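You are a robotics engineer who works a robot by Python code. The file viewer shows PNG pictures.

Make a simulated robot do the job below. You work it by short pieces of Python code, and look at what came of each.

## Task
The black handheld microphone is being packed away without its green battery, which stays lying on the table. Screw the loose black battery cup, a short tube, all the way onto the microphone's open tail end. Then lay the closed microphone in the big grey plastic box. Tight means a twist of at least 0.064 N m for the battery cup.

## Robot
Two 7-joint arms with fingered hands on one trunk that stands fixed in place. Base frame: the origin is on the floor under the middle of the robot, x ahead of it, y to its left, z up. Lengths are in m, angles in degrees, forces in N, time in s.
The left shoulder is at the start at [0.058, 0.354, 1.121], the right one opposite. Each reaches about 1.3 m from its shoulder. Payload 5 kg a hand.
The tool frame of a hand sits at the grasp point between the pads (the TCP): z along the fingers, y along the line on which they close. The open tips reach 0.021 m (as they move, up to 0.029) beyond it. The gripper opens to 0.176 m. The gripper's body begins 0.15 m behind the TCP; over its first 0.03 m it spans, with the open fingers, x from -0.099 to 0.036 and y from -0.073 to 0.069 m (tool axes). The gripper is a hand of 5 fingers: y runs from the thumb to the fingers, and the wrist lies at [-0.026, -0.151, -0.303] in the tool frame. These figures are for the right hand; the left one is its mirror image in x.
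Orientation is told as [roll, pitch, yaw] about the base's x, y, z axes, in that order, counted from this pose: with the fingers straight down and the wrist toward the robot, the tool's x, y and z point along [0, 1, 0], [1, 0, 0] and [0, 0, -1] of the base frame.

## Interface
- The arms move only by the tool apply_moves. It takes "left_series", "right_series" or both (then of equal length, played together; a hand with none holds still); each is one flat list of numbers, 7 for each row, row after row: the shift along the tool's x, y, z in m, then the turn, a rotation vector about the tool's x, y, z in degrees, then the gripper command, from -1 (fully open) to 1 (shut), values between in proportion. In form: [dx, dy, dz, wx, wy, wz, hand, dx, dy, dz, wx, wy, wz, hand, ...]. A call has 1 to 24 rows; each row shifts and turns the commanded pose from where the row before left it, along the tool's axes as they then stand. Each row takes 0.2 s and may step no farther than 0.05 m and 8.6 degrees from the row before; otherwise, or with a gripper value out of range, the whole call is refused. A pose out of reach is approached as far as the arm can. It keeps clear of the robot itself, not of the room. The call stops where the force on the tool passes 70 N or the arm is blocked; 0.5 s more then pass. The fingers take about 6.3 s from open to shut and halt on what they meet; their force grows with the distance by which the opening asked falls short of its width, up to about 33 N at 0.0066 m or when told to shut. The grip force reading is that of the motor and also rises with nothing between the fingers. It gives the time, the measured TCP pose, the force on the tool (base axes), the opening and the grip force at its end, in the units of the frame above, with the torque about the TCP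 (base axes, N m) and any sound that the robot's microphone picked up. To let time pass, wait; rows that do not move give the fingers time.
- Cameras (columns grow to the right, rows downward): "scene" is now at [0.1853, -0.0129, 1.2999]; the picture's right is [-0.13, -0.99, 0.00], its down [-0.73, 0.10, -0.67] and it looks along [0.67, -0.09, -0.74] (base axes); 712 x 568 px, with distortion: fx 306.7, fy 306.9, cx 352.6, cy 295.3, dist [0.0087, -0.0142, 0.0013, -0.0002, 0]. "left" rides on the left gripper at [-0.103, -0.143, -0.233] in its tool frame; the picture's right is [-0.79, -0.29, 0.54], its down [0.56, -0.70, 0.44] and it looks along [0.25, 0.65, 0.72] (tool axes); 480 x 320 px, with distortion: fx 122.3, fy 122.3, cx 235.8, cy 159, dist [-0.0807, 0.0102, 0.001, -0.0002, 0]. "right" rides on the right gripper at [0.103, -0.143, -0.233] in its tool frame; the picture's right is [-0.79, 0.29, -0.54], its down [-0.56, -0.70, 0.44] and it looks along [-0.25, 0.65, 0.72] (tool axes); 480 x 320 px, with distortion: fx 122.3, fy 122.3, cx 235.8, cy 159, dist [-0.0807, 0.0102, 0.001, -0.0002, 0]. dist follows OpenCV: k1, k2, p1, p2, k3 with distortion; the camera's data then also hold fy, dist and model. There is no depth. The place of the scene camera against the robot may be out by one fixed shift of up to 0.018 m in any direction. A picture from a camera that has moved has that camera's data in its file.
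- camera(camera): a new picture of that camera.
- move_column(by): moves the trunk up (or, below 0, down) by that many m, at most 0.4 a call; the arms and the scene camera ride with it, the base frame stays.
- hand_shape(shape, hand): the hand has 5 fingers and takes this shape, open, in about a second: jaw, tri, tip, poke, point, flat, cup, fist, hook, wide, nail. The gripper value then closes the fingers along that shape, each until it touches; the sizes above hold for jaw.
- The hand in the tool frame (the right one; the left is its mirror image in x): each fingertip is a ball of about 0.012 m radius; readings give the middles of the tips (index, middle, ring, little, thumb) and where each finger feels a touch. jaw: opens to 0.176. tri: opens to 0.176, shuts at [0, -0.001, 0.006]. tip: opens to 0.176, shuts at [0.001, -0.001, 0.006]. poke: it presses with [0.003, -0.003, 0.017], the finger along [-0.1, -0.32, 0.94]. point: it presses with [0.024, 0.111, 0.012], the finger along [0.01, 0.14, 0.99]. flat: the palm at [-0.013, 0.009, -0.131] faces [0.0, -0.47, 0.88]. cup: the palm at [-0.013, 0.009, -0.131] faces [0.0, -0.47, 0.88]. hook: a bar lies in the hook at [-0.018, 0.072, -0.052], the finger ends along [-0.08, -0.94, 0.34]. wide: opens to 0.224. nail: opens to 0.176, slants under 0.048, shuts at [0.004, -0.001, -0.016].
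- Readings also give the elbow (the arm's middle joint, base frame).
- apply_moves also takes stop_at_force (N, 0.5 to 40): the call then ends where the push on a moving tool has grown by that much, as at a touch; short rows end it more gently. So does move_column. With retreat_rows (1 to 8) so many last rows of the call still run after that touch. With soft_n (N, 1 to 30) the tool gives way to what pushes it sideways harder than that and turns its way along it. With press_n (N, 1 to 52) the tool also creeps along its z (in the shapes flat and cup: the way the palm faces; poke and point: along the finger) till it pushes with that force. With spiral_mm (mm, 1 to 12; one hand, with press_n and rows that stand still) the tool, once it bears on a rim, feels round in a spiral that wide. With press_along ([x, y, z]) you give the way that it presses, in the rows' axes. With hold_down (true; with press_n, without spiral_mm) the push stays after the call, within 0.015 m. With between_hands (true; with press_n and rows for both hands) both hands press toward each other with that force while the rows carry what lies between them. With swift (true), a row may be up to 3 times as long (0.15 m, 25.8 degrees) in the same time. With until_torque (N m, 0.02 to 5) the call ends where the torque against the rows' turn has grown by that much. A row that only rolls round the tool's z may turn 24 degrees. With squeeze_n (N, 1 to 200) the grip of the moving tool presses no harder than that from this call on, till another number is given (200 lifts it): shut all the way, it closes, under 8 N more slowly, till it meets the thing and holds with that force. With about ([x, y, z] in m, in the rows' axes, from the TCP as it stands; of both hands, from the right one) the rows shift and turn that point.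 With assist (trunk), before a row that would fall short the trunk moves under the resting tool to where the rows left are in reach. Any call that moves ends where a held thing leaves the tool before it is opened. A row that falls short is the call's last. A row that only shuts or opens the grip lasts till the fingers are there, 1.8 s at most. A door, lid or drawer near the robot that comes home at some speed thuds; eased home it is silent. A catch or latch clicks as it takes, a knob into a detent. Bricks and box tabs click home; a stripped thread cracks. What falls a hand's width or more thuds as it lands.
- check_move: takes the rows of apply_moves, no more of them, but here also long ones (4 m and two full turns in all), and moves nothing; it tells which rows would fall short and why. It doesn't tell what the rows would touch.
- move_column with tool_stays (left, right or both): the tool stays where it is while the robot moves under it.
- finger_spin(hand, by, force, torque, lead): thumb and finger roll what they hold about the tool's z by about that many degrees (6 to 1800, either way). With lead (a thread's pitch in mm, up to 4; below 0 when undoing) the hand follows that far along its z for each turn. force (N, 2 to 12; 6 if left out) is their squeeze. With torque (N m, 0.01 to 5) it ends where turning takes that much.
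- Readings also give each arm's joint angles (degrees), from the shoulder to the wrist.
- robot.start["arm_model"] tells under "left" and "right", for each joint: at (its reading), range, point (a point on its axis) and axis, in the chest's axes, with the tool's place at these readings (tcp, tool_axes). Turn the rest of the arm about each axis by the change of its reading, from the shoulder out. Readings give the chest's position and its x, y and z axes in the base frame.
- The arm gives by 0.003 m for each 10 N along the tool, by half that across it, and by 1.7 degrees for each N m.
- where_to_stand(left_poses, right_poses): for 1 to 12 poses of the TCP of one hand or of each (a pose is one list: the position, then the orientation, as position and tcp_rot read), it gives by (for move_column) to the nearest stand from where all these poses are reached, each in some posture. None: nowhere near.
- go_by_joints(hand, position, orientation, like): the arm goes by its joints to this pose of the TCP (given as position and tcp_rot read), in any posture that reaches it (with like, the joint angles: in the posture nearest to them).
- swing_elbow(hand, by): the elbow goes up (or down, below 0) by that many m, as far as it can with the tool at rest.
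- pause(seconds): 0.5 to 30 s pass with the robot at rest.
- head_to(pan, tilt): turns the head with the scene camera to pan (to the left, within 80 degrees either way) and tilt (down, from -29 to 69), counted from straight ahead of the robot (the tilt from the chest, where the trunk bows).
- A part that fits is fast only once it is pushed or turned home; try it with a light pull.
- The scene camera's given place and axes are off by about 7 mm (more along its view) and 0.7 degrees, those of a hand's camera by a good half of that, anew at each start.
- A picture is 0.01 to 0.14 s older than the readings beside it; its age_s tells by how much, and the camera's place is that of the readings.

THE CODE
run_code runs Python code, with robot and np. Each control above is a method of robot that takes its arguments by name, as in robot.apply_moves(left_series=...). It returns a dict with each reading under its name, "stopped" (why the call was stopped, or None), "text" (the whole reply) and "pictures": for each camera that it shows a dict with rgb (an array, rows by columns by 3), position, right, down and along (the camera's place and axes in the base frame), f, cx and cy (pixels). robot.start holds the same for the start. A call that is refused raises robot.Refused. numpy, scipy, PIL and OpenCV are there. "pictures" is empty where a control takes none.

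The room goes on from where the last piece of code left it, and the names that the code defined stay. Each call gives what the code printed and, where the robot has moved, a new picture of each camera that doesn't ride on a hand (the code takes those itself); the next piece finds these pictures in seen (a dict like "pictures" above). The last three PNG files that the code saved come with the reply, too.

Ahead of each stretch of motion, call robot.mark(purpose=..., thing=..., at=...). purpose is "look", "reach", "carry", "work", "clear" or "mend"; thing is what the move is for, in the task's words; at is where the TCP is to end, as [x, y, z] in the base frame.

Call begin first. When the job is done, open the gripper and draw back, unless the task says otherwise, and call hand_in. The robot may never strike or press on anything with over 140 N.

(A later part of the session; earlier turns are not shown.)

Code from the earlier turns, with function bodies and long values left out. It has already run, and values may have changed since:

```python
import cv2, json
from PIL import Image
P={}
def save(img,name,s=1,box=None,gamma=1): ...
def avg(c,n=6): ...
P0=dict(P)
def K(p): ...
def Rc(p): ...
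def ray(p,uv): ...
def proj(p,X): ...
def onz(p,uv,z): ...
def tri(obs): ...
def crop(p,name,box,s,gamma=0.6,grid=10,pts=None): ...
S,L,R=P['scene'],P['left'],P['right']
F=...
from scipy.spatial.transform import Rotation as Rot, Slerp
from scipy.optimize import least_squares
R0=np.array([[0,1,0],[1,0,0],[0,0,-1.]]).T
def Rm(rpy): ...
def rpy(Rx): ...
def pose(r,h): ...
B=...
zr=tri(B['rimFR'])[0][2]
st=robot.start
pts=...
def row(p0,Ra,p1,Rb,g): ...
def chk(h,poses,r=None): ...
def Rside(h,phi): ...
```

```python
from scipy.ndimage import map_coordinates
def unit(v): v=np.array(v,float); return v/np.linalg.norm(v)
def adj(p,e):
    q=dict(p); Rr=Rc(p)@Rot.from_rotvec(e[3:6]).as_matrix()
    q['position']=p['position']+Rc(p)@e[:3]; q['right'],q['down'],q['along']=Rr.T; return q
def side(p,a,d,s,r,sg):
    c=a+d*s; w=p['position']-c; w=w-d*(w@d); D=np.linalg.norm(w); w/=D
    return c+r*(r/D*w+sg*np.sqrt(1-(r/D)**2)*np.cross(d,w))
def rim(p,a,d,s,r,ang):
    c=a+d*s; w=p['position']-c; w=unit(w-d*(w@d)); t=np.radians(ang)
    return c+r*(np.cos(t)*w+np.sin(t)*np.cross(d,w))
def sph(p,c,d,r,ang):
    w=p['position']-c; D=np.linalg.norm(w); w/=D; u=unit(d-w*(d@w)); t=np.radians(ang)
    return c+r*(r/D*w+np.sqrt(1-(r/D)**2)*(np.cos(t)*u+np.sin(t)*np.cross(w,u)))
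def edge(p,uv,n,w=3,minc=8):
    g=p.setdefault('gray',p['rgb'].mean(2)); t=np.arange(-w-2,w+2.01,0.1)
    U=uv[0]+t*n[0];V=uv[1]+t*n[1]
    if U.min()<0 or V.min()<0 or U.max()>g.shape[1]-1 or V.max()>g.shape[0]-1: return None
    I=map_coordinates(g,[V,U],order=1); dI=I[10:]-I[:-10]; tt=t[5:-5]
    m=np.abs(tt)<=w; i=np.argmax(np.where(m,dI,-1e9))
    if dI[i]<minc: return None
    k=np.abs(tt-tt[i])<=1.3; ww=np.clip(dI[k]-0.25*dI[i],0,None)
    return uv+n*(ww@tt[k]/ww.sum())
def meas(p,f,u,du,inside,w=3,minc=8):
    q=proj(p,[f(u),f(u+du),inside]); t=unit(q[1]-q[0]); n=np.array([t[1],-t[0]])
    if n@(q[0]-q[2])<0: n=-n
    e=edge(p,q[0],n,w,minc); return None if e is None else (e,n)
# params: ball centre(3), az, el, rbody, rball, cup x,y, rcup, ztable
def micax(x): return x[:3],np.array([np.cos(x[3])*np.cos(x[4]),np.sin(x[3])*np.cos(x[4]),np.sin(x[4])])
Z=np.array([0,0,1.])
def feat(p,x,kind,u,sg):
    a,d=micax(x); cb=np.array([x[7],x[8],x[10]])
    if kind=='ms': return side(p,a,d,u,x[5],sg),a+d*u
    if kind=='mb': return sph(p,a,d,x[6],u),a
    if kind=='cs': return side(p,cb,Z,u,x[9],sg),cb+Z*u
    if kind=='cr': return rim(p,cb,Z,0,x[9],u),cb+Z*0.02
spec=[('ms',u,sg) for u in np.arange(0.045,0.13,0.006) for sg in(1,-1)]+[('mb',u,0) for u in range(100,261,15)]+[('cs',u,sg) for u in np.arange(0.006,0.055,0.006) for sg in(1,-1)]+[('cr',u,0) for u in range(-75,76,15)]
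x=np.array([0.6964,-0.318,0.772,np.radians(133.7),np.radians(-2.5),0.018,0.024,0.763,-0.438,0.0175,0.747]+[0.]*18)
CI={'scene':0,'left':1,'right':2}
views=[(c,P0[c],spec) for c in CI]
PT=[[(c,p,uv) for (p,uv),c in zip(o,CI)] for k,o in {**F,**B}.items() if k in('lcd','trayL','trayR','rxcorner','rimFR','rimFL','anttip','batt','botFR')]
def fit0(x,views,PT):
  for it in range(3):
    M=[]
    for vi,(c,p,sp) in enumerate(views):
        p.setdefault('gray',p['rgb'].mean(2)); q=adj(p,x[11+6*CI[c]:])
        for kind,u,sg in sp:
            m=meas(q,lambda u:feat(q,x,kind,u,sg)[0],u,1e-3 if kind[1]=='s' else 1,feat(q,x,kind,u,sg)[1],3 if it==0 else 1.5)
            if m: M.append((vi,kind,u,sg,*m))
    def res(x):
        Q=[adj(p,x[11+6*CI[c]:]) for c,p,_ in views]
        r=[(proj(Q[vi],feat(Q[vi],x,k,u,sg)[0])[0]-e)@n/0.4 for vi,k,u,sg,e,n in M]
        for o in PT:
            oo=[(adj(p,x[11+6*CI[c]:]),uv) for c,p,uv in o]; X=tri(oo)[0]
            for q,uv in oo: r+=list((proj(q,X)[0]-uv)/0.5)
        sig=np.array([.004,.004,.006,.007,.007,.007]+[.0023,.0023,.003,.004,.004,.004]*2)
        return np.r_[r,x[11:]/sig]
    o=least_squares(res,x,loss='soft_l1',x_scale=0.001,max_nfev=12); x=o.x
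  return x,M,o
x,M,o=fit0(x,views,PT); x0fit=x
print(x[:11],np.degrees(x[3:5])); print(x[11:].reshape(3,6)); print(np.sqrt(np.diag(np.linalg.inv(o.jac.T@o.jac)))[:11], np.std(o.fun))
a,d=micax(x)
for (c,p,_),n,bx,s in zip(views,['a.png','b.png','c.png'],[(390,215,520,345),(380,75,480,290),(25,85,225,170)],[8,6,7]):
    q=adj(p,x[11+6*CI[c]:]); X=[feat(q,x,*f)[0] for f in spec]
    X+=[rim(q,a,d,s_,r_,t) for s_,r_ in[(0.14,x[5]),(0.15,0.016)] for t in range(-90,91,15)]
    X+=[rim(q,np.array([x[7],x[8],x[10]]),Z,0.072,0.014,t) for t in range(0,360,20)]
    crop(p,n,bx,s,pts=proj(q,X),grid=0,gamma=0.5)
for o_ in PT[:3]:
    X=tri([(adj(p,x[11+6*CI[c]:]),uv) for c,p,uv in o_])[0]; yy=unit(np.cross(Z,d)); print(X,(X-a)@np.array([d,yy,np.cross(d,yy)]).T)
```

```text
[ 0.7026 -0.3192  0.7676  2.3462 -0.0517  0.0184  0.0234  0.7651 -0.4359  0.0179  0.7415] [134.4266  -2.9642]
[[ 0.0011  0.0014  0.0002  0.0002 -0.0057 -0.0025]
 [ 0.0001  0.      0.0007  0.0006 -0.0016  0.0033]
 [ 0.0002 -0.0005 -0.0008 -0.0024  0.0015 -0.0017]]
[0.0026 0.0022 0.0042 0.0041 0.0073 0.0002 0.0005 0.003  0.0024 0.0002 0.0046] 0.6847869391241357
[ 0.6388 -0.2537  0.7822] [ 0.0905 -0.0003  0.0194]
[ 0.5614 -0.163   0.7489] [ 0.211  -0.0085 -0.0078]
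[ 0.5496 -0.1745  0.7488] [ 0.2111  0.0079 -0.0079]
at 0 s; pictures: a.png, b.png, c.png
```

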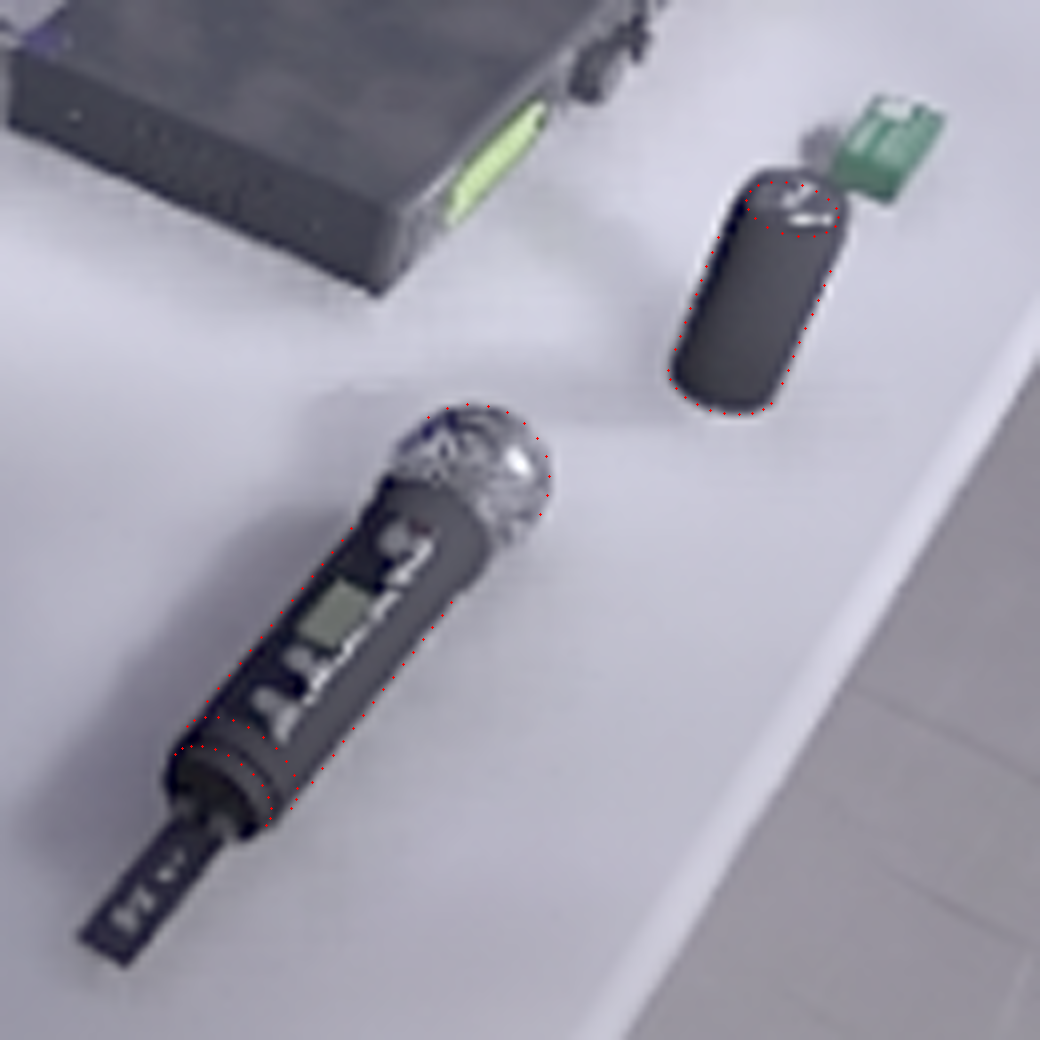

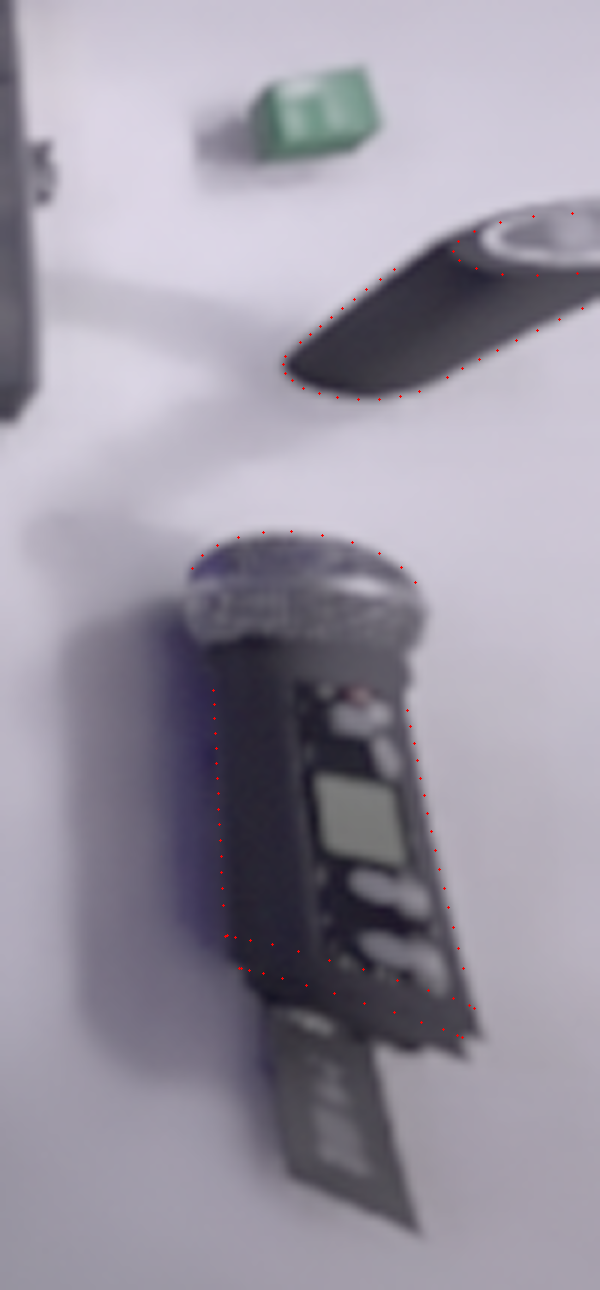

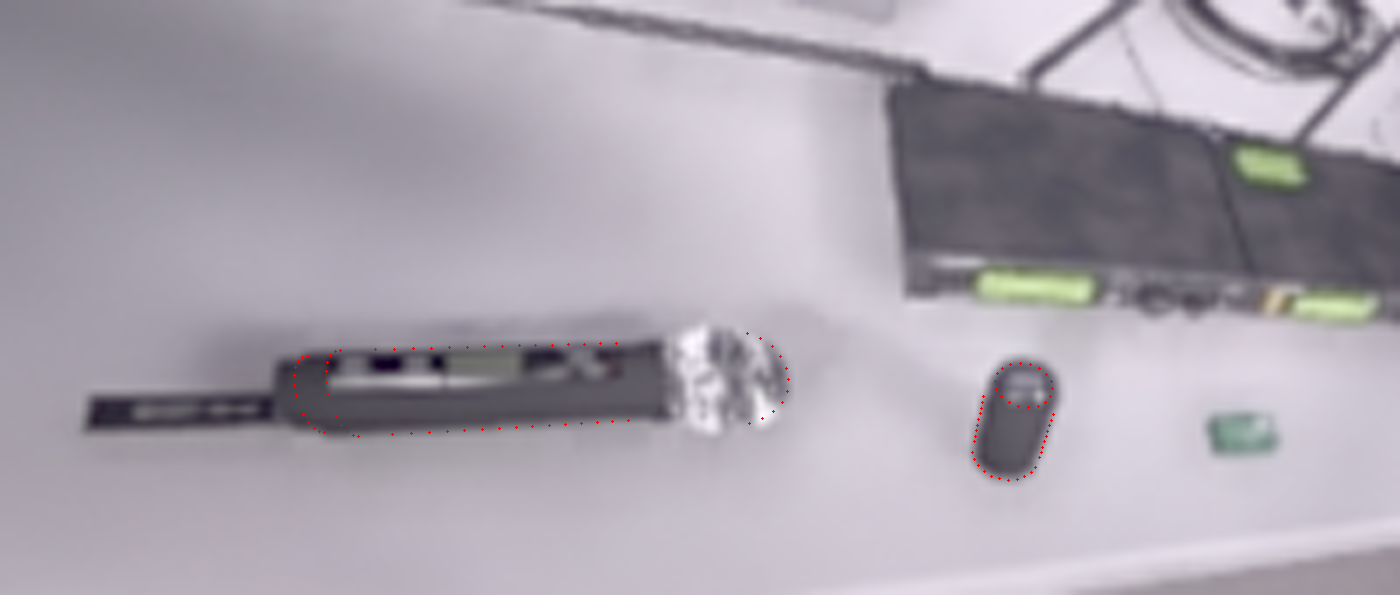

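```python
from scipy.interpolate import CubicSpline, PchipInterpolator
def G(w): return float(np.clip(1-2*w/0.176,-1,1))
def ease(n,ramp=0.25):
    t=(np.arange(n)+.5)/n; v=np.minimum(1,np.minimum(t,1-t)/ramp) if ramp else np.ones(n); return np.r_[0,np.cumsum(v)/v.sum()]
def bez(pts,t):
    q=[np.array(p,float) for p in pts]
    while len(q)>1: q=[a*(1-t)+b*t for a,b in zip(q,q[1:])]
    return q[0]
def slerp(Ra,Rb,t): return Ra@Rot.from_rotvec(Rot.from_matrix(Ra.T@Rb).as_rotvec()*t).as_matrix()
def series(f,n,g,ramp=0.25):
    T=ease(n,ramp); Q=[f(t) for t in T]
    rows=np.array([row(*Q[i],*Q[i+1],g(T[i+1]) if callable(g) else g) for i in range(n)])
    assert np.linalg.norm(rows[:,:3],axis=1).max()<=0.05 and np.linalg.norm(rows[:,3:6],axis=1).max()<=8.6,(np.linalg.norm(rows[:,:3],axis=1).max(),np.linalg.norm(rows[:,3:6],axis=1).max())
    return [float(v) for v in rows.ravel()]
def path(h,pts,Rb,n,g,ramp=0.25):
    p,Ra=pose(st,h); Rb=Ra if Rb is None else Rb
    return series(lambda t:(bez([p]+list(pts),t),slerp(Ra,Rb,t)),n,g,ramp)
a,d=micax(x)
def Rgrip(d):
    xx=-d; yy=unit(np.cross(-Z,xx)); return np.array([xx,yy,np.cross(xx,yy)]).T
RL=Rgrip(d); gL=a+d*0.099; print(rpy(RL),gL)
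hL=gL-RL[:,2]*0.075
hR=np.array([x[7],x[8],0.865]); RR=Rm([0,0,25])
ls=path('left',[(0.74,-0.09,1.01),hL+[0,0,0.15],hL],RL,24,G(0.07))
rs=path('right',[hR+[-0.02,-0.04,0.1],hR],RR,24,G(0.065))
print(robot.check_move(left_series=ls,right_series=rs)['text'])
```

```text
[   2.9642    0.     -135.5734] [ 0.6334 -0.2486  0.7624]
every row is in reach
left fingertips at the last pose, as now bent (base frame): [[0.552, -0.308, 0.832], [0.573, -0.329, 0.833], [0.592, -0.35, 0.841], [0.612, -0.366, 0.874], [0.703, -0.175, 0.835]]
right fingertips at the last pose, as now bent (base frame): [[0.849, -0.384, 0.86], [0.861, -0.411, 0.859], [0.874, -0.437, 0.866], [0.883, -0.463, 0.898], [0.671, -0.479, 0.862]]
at 0 s; pictures: scene
```

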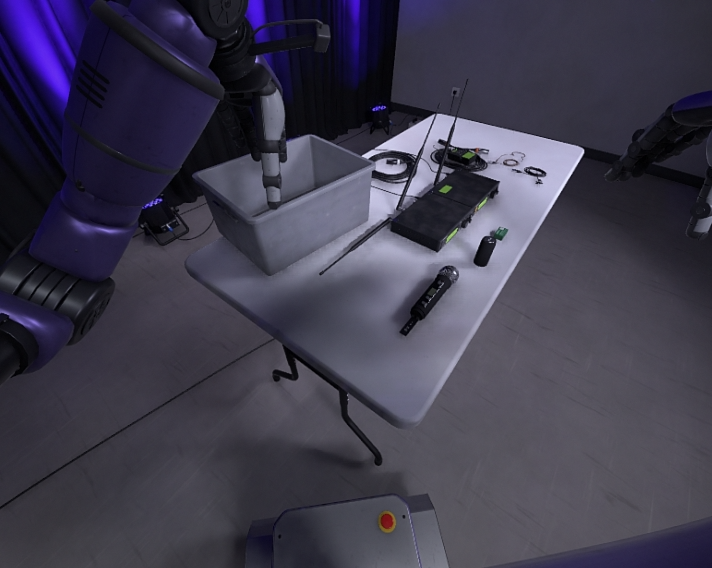

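```python
def fl(v): return [float(a) for a in v]
robot.mark(purpose='reach',thing='battery cup',at=fl([x[7],x[8],0.80]))
st=robot.hand_shape(shape='tip',hand='right'); print(st['right_fingertips'],st['right_position'])
robot.mark(purpose='reach',thing='microphone (left hand) and battery cup (right hand)',at=fl(gL))
ls=path('left',[(0.74,-0.09,1.01),hL+[0,0,0.15],hL],RL,24,G(0.066))
rs=path('right',[hR+[-0.02,-0.04,0.1],hR],RR,24,G(0.062))
st=robot.apply_moves(left_series=ls,right_series=rs); print(st['text'])
def look(n=5): return {c:avg(c,n if c!='scene' else 2) for c in CI}
def tips(h):
    p,Rx=pose(st,h); return np.array(st[h+'_fingertips'])@Rx.T+p
P1=look(); st1=st
for c,n,bx,s in [('scene','a.png',(370,170,540,350),6),('left','b.png',(160,120,340,280),6),('right','c.png',(120,110,320,280),6)]:
    q=adj(P1[c],x[11+6*CI[c]:]); X=[feat(q,x,*f)[0] for f in spec]+list(tips('left'))+list(tips('right'))
    crop(q,n,bx,s,pts=proj(q,X),grid=0)
```

```text
[[0.0004, 0.1, 0.005], [-0.0161, -0.0057, -0.0754], [-0.0428, -0.0114, -0.0928], [-0.0652, -0.0173, -0.099], [0.0002, -0.1005, 0.0042]] [0.64, -0.6568, 0.9913]
t: 7.2
left_position: [0.6315, -0.2466, 0.8393]
left_tcp_rot: [3.0, 0.1, -135.4]
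left_wrist_force: [0.0, -1.0, 0.2]
left_torque: [-0.06, -0.07, 0.03]
left_width: 0.0648
left_finger_force: 0.1
left_shape: jaw
left_fingertips: [[-0.0096, 0.0448, 0.0071], [0.019, 0.0461, 0.0068], [0.0483, 0.0463, 0.0], [0.0747, 0.0504, -0.0207], [-0.0008, -0.0471, 0.0049]]
left_joint angles: [93.2, -5.1, -77.7, 67.9, 111.2, -80.3, -65.0]
left_elbow: [0.5514, 0.2745, 1.0865]
right_position: [0.7608, -0.4356, 0.8677]
right_tcp_rot: [0.0, -0.2, 25.1]
right_wrist_force: [0.6, 1.2, 1.1]
right_torque: [-0.04, -0.02, -0.02]
right_width: 0.0589
right_finger_force: 0.1
right_shape: tip
right_fingertips: [[0.0003, 0.043, 0.0071], [-0.0154, -0.007, -0.0819], [-0.0442, -0.0125, -0.097], [-0.063, -0.0145, -0.1088], [0.0005, -0.0452, 0.0047]]
right_joint angles: [-25.5, 125.9, 24.2, 113.5, 97.5, -29.3, 22.1]
right_elbow: [0.2571, -0.7501, 1.3543]
left joints allow a turn about the tool's z of: [40.0, -180.0]
right joints allow a turn about the tool's z of: [0.0, -140.0]
trunk travel left (down, up): [-0.282, 0.519]
chest position: [0.0538, 0.0007, 1.1237]
chest axes: [[0.9866, 0.0002, -0.1632], [-0.0002, 1.0, 0.0], [0.1632, 0.0001, 0.9866]]
head pan, tilt: [-7.5, 46.9]
at 7 s; pictures: scene, a.png, b.png, c.png
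```

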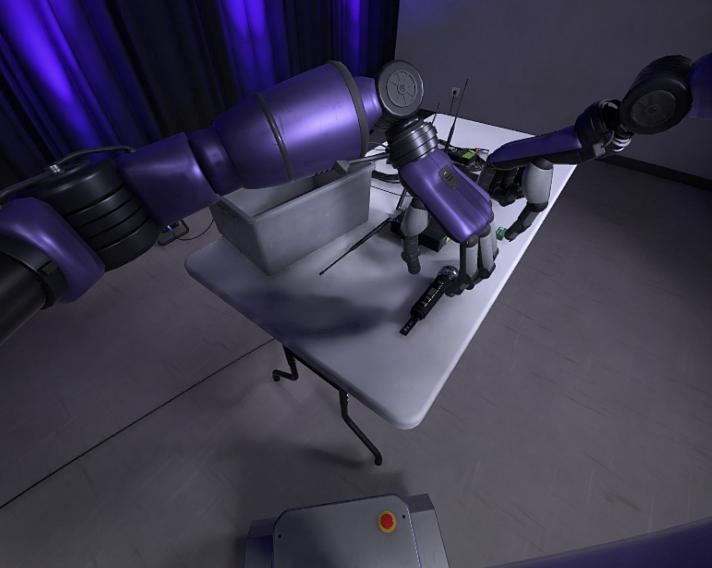

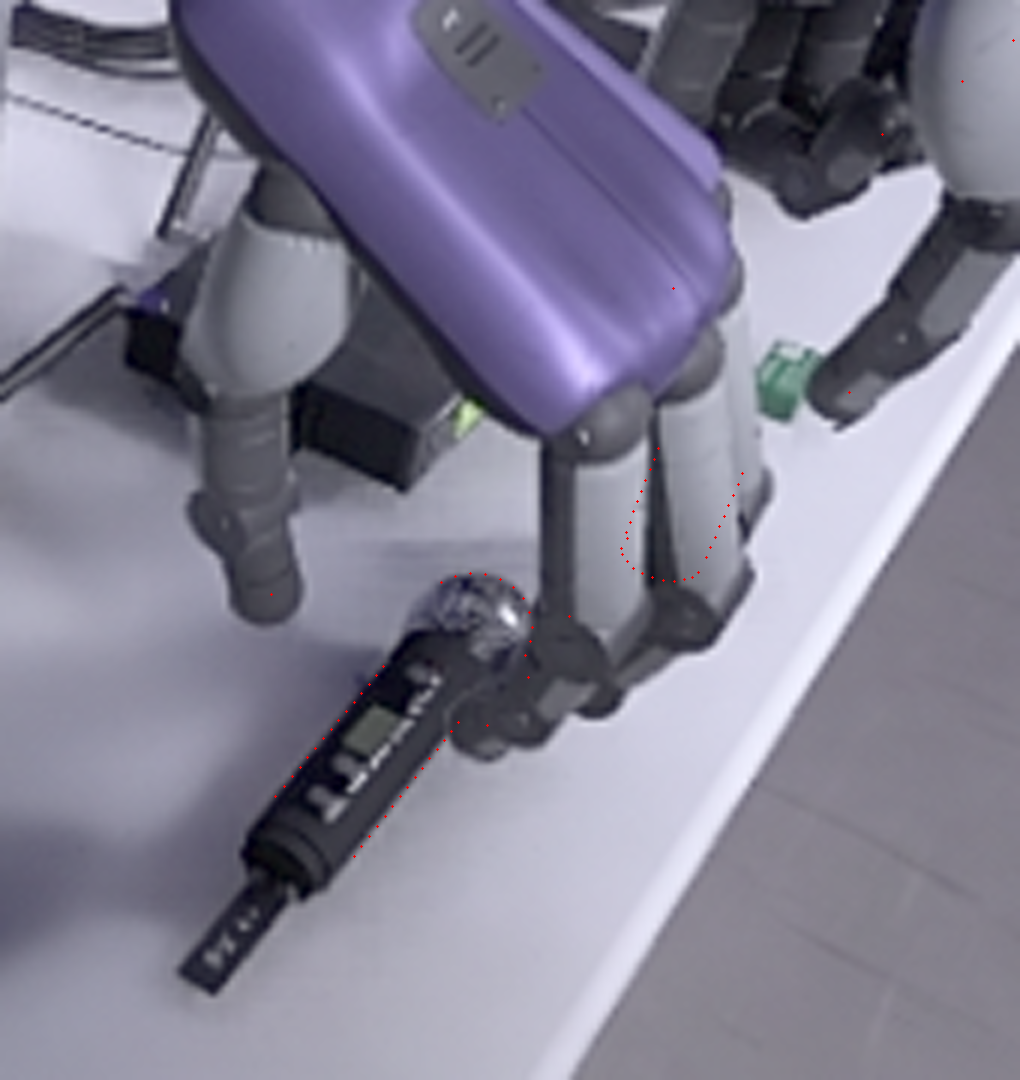

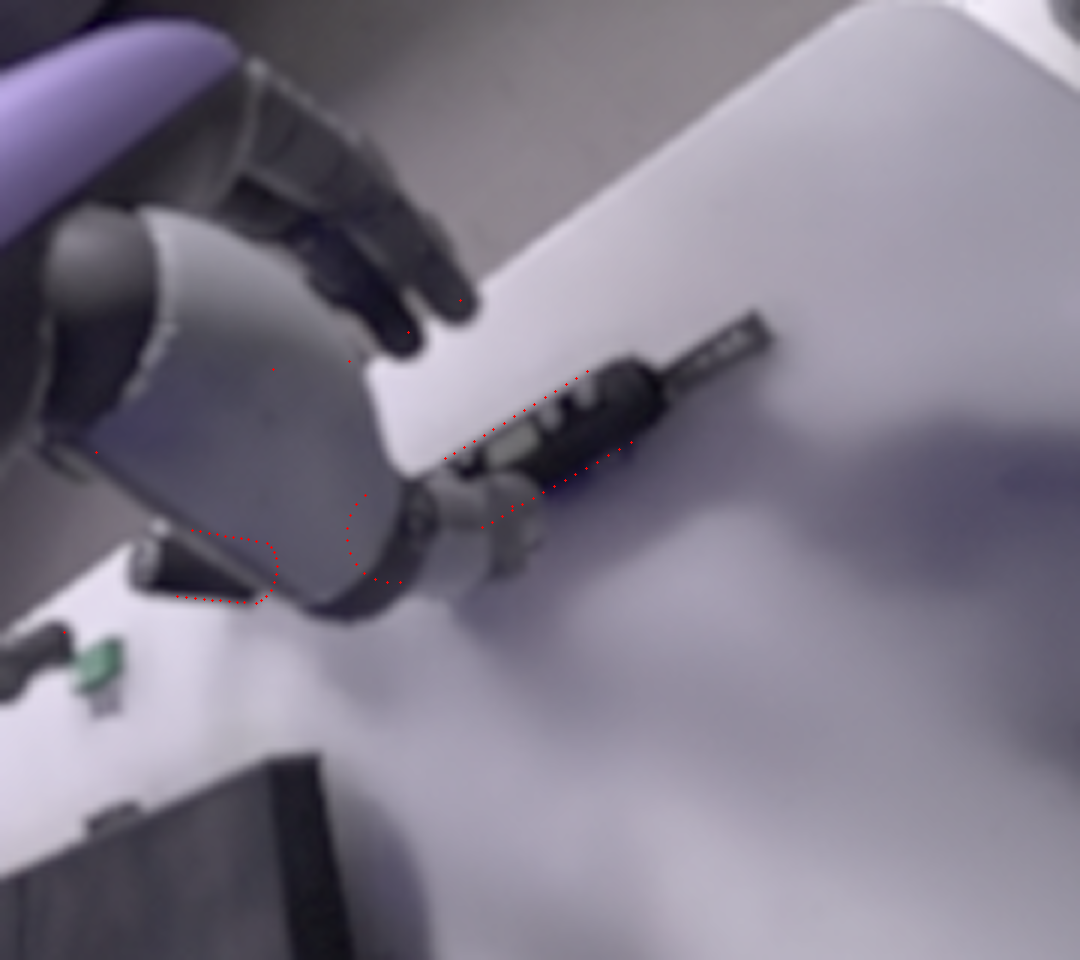

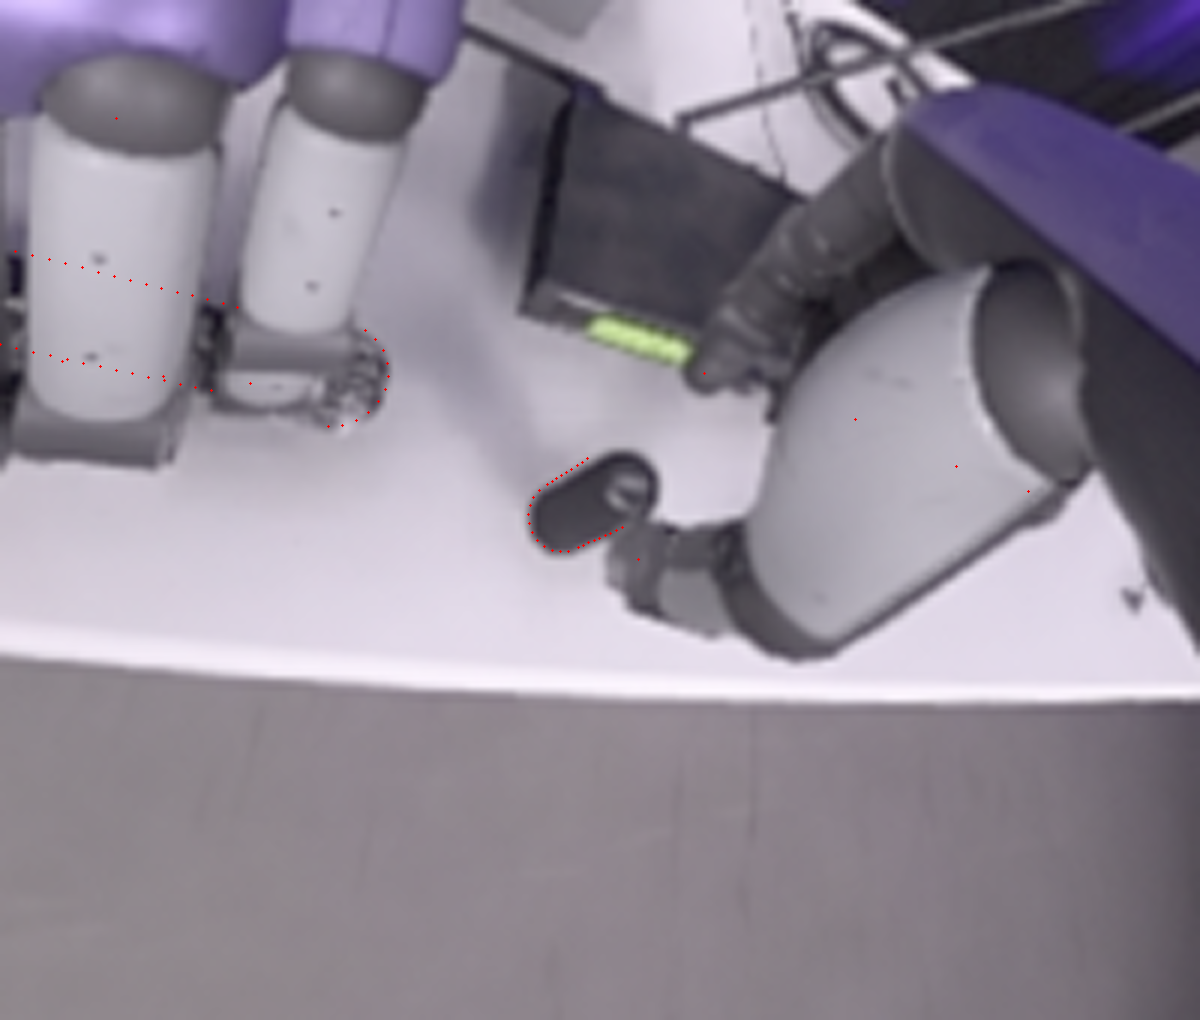

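```python
r=robot.camera(camera='right'); print(r['text'])
crop(P1['left'],'a.png',(225,160,300,215),14,grid=5)
crop(P1['left'],'b.png',(150,195,230,270),12,grid=5)
crop(P1['right'],'c.png',(195,150,260,215),14,grid=5)
```

```text
taken
at 7 s; pictures: a.png, b.png, c.png
```

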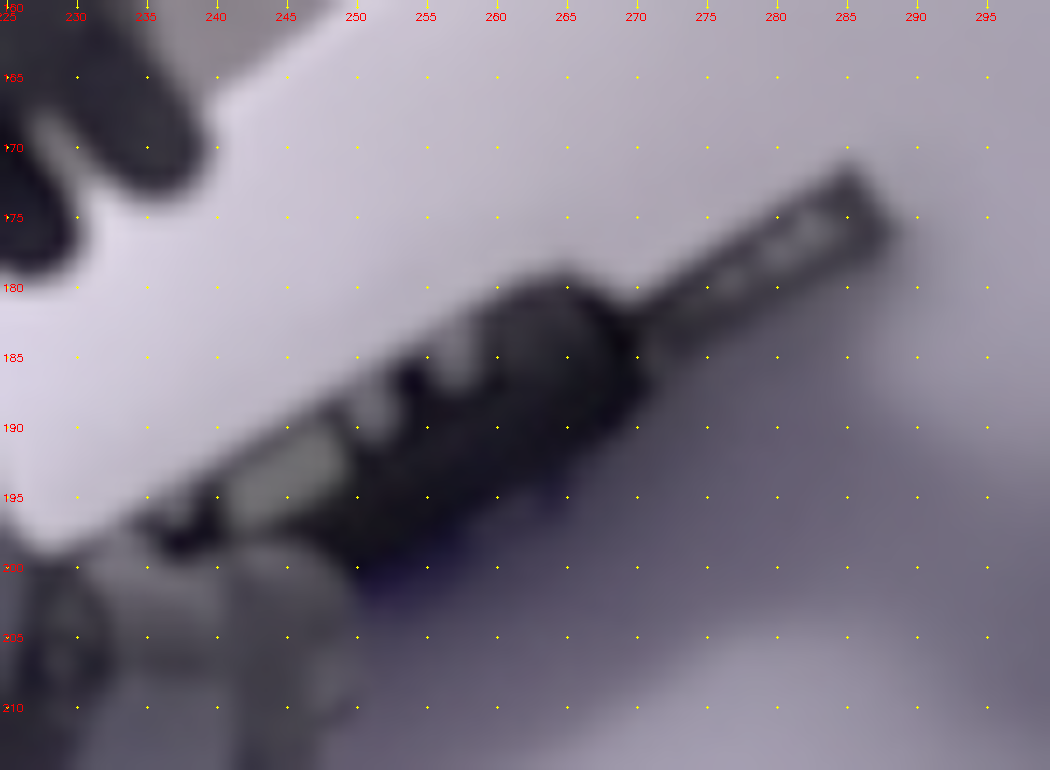

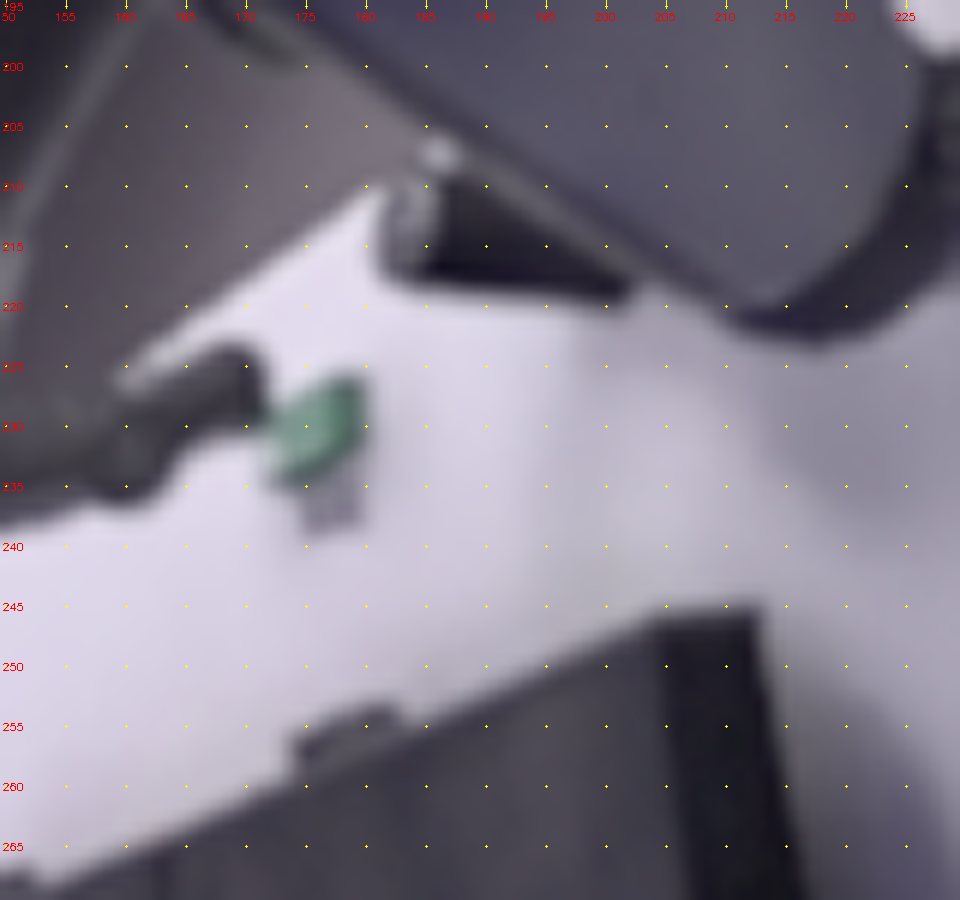

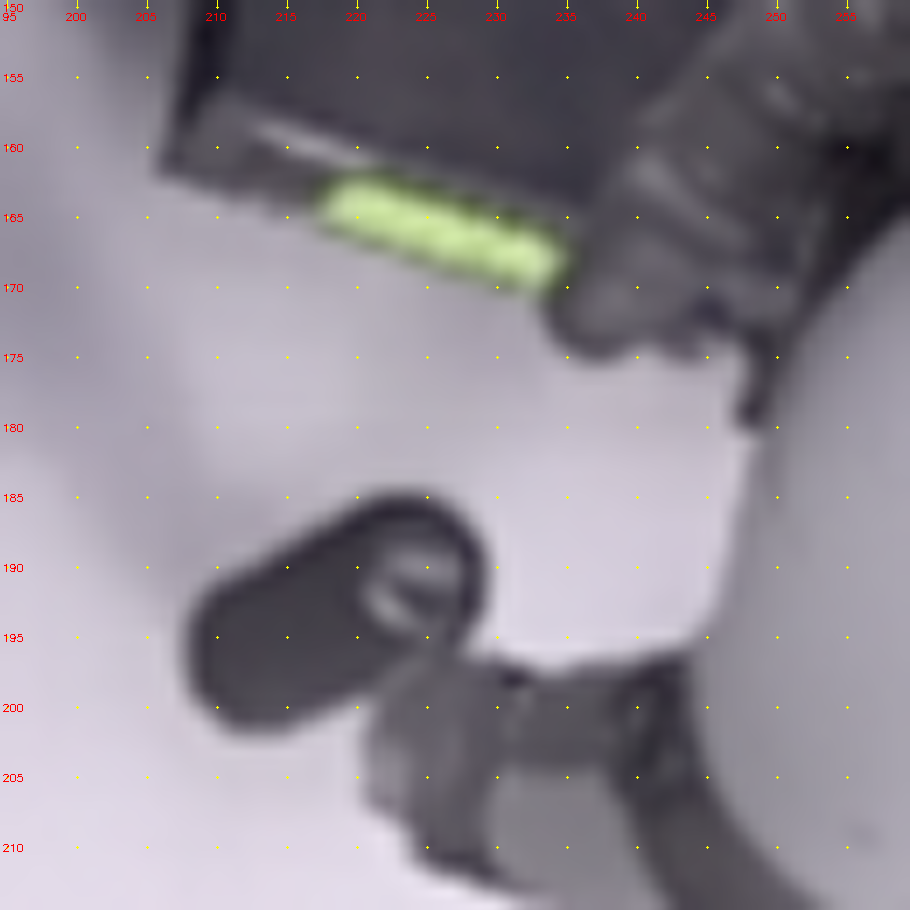

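```python
names=[k for k in {**F,**B} if k in('lcd','trayL','trayR','rxcorner','rimFR','rimFL','anttip','batt','botFR')]
PD={k:list(o) for k,o in zip(names,PT)}
L1,R1=P1['left'],P1['right']
PD['lcd'].append(('left',L1,(244.8,193.4)))
PD['trayR'].append(('left',L1,(285.3,170.7)))
PD['trayL'].append(('left',L1,(289,175.8)))
PD['rxcorner']+= [('left',L1,(213.2,244.7)),('right',R1,(205.6,162.3))]
PD['batt'].append(('left',L1,(175.2,230)))
qL=adj(L1,x[17:]); 
print([proj(qL,feat(qL,x,'ms',0.1,sg)[0]) for sg in (1,-1)],[proj(qL,feat(qL,x,'cs',0.03,sg)[0]) for sg in (1,-1)])
sgm=1 if proj(qL,feat(qL,x,'ms',0.1,1)[0])[0,1]<193 else -1
sgc=1 if proj(qL,feat(qL,x,'cs',0.03,1)[0])[0,1]>215 else -1
v2=views+[('left',L1,[('ms',u,sgm) for u in (0.133,0.137,0.141)]+[('cs',u,sgc) for u in np.arange(0.015,0.06,0.008)]),
 ('right',R1,[('cs',u,sg) for u in np.arange(0.006,0.045,0.008) for sg in(1,-1)]+[('cr',u,0) for u in range(-75,76,25)])]
x,M,o=fit0(x,v2,list(PD.values()))
print(x[:11],np.degrees(x[3:5])); print(x[11:].reshape(3,6)); print(np.sqrt(np.diag(np.linalg.inv(o.jac.T@o.jac)))[:11], np.std(o.fun))
a,d=micax(x); yy=unit(np.cross(Z,d))
for k,o_ in PD.items():
    X,e=tri([(adj(p,x[11+6*CI[c]:]),uv) for c,p,uv in o_]); print(k,X,(X-a)@np.array([d,yy,np.cross(d,yy)]).T,np.array(e).ravel())
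print(tri([(adj(S,x[11:]),(489.3,239.5)),(adj(L,x[17:]),(474,113.5)),(adj(R,x[23:]),(171,140)),(adj(R1,x[23:]),(224.2,191.5)),(adj(L1,x[17:]),(183.3,213))]))
print(a+d*0.099)
```

```text
[array([[255.7764, 198.432 ]]), array([[248.9166, 186.7059]])] [array([[197.0992, 208.8495]]), array([[194.9411, 219.5027]])]
[ 0.704  -0.3216  0.767   2.3466 -0.0544  0.0184  0.0234  0.7666 -0.4385  0.0179  0.7412] [134.4494  -3.1175]
[[ 0.0018  0.0015  0.0006  0.0006 -0.0041 -0.0046]
 [ 0.0009 -0.0005  0.001   0.0021 -0.0014  0.001 ]
 [ 0.0022 -0.0011  0.0007 -0.0023  0.0026 -0.0049]]
[0.001  0.0011 0.0024 0.0041 0.0068 0.0002 0.0004 0.0013 0.0013 0.0001 0.0025] 0.6513478755792225
lcd [ 0.6402 -0.2563  0.7816] [ 0.0903 -0.0002  0.0196] [ 0.3 -0.1 -0.5 -0.4 -0.1 -0.   0.3 -0.1]
trayL [ 0.5625 -0.1653  0.7474] [ 0.2114 -0.0085 -0.008 ] [-0.2  0.2  0.4  0.2  0.3 -0.1 -0.1 -0. ]
trayR [ 0.5506 -0.177   0.7478] [ 0.2113  0.0082 -0.0077] [ 0.4  0.  -0.4 -0.1 -0.3 -0.1  0.2  0.2]
batt [ 0.8703 -0.5412  0.7572] [-0.2723  0.035  -0.0246] [-0.2  0.1  0.4  0.2  0.2 -0.1 -0.1  0.1]
rxcorner [ 0.8169 -0.3332  0.7454] [-0.0861 -0.0724 -0.0263] [ 0.1  0.4  0.2  0.2  0.1 -0.1  0.2 -0.2  0.4 -0.3]
rimFR [ 1.0031 -0.1707  0.9203] [-0.1099 -0.3192  0.1476] [-0.3  0.8  0.4  0.1  0.4 -0.7]
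rimFL [ 1.2204 -0.0082  0.9203] [-0.1461 -0.5882  0.1456] [ 0.1 -0.6 -0.   0.2 -0.   0.3]
botFR [ 1.0029 -0.1649  0.7412] [-0.0959 -0.3231 -0.0311] [-0.3  0.  -0.1 -1.1 -0.7  0.5]
anttip [ 0.7484 -0.0037  0.7648] [ 0.1957 -0.2543  0.0085] [-0.1 -0.3 -0.1  0.1  0.1  0.2]
(array([ 0.7664, -0.4404,  0.8158]), [array([0.4, 0.3]), array([1.6, 0.1]), array([ 0.4, -0.4]), array([ 0.4, -0.6]), array([ 0.6, -0.2])])
[ 0.6347 -0.251   0.7616]
at 7 s; pictures: none, as the robot has not moved
```

```python
CT={}
for h in('left','right'):
    p,Rx=pose(robot.start,h); CT[h]=(Rx.T@(P0[h]['position']-p),Rx.T@Rc(P0[h])); print(CT[h][0])
def tcp_from_cam(h,p):
    Rx=Rc(p)@CT[h][1].T; return p['position']-Rx@CT[h][0],Rx
for h in('left','right'):
    p,Rx=tcp_from_cam(h,robot.camera(camera=h)['pictures'][h]); print(p,rpy(Rx)); print(tips(h))
print(robot.check_move(left_series=[0,0,0,0,0,0,G(0.066)],right_series=[0,0,0,0,0,0,G(0.062)])['text'])
def fk(h,q,r=None):
    r=r or st; m=robot.start['arm_model'][h]; Rr=np.eye(3); t=np.zeros(3); pts=[]
    for i in range(7):
        pt=np.array(m['point'][i]); pts.append(Rr@pt+t)
        Ri=Rot.from_rotvec(unit(m['axis'][i])*np.radians(q[i]-m['at'][i])).as_matrix()
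        t=t+Rr@(pt-Ri@pt); Rr=Rr@Ri
    C=np.array(r['chest axes']).T; c=np.array(r['chest position'])
    return C@(Rr@m['tcp']+t)+c, C@Rr@np.array(m['tool_axes']).T, np.array(pts)@C.T+c
for h in('left','right'):
    p,Rx,J=fk(h,st[h+'_joint angles']); print(p,rpy(Rx),J[[1,3,5]])
```

```text
[-0.1024 -0.1402 -0.2326]
[ 0.1031 -0.1426 -0.2349]
[ 0.6316 -0.243   0.8394] [   3.0807    0.0311 -135.5373]
[[ 0.5931 -0.2715  0.8316]
 [ 0.6123 -0.2927  0.8334]
 [ 0.6324 -0.3135  0.8417]
 [ 0.6472 -0.3344  0.8638]
 [ 0.6647 -0.2131  0.8344]]
[ 0.7622 -0.4356  0.8667] [-0.0806 -0.2612 25.2059]
[[ 0.7996 -0.4171  0.8608]
 [ 0.7607 -0.4526  0.9496]
 [ 0.7679 -0.4811  0.9647]
 [ 0.774  -0.499   0.9764]
 [ 0.7197 -0.4543  0.8628]]
every row is in reach
left fingertips at the last pose, as now bent (base frame): [[0.593, -0.27, 0.831], [0.612, -0.292, 0.832], [0.632, -0.312, 0.841], [0.647, -0.333, 0.863], [0.665, -0.213, 0.833]]
right fingertips at the last pose, as now bent (base frame): [[0.801, -0.417, 0.859], [0.762, -0.452, 0.948], [0.769, -0.481, 0.963], [0.775, -0.499, 0.974], [0.721, -0.455, 0.861]]
[ 0.6188 -0.2446  0.8496] [   3.7211    0.6399 -135.3211] [[ 0.0573  0.3549  1.1216]
 [ 0.55    0.2749  1.0832]
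 [ 0.7282 -0.1455  1.1549]]
[ 0.7494 -0.4342  0.8791] [-0.4376 -0.9588 25.1483] [[ 0.0576 -0.3534  1.1216]
 [ 0.2562 -0.7489  1.3553]
 [ 0.6185 -0.5222  1.1794]]
at 7 s; pictures: scene
```

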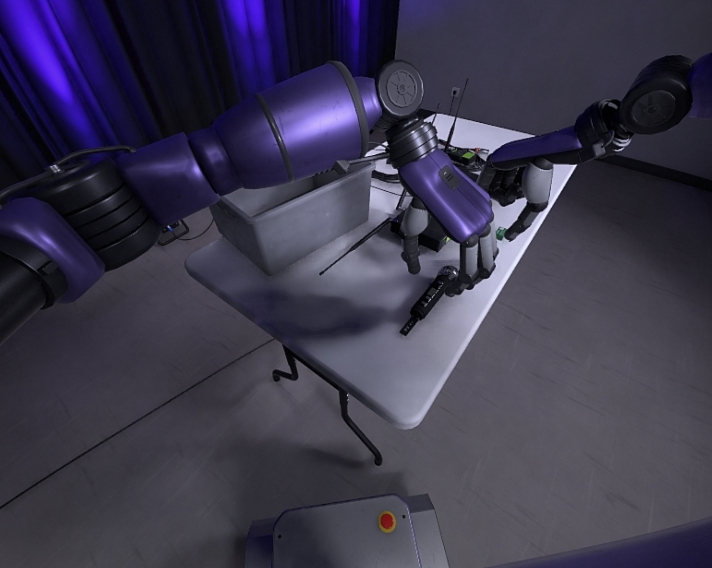

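```python
a,d=micax(x); RL=Rgrip(d); gL=a+d*0.099-RL[:,2]*0.004+RL[:,1]*0.001
gR=np.array([0.7666,-0.4388,0.799])+RR[:,1]*0.001
robot.mark(purpose='reach',thing='microphone (left hand) and battery cup (right hand)',at=fl(gL))
st=robot.apply_moves(left_series=path('left',[gL],RL,8,G(0.058)),right_series=path('right',[gR],RR,8,G(0.056)))
def brief(r,hs=('left','right')):
    print('t',r['t'],'stopped',r['stopped'])
    for k,v in r.items():
        if k.startswith(tuple(hs)) and not any(s in k for s in('shape','elbow','allow')): print(' ',k,v)
        elif not k.startswith(('left','right','chest','trunk','head')) and k not in('t','stopped','text','pictures'): print(' ',k,v)
brief(st); print(gL,gR)
P2=look(); st2=st
for c,n,bx,s in [('scene','a.png',(380,200,530,350),7),('left','b.png',(160,140,320,250),7),('right','c.png',(180,140,280,230),10)]:
    q=adj(P2[c],x[11+6*CI[c]:]); X=[feat(q,x,*f)[0] for f in spec]+list(tips('left'))+list(tips('right'))
    crop(q,n,bx,s,pts=proj(q,X),grid=0)
```

```text
t 9.3 stopped None
  left_position [0.6344, -0.2497, 0.7664]
  left_tcp_rot [3.0, 0.0, -135.3]
  left_wrist_force [-0.3, -0.4, -1.2]
  left_torque [-0.03, -0.12, 0.02]
  left_width 0.0574
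  left_finger_force 0.1
  left_fingertips [[-0.0095, 0.0414, 0.007], [0.0188, 0.0406, 0.006], [0.049, 0.0429, 0.0007], [0.0741, 0.0467, -0.0209], [0.0009, -0.0433, 0.006]]
  left_joint angles [93.0, -5.3, -86.8, 66.0, 115.8, -73.4, -70.1]
  right_position [0.7688, -0.438, 0.7987]
  right_tcp_rot [0.3, 0.2, 25.3]
  right_wrist_force [0.4, 0.2, 0.7]
  right_torque [-0.03, -0.03, -0.02]
  right_width 0.0569
  right_finger_force 0.1
  right_fingertips [[0.0001, 0.0418, 0.0071], [-0.0154, -0.007, -0.0819], [-0.0442, -0.0125, -0.097], [-0.063, -0.0145, -0.1088], [-0.0002, -0.0422, 0.0052]]
  right_joint angles [-31.8, 127.8, 22.1, 112.3, 90.5, -22.7, 27.4]
[ 0.6339 -0.2516  0.7656] [ 0.7675 -0.4384  0.799 ]
at 9 s; pictures: scene, a.png, b.png, c.png
```

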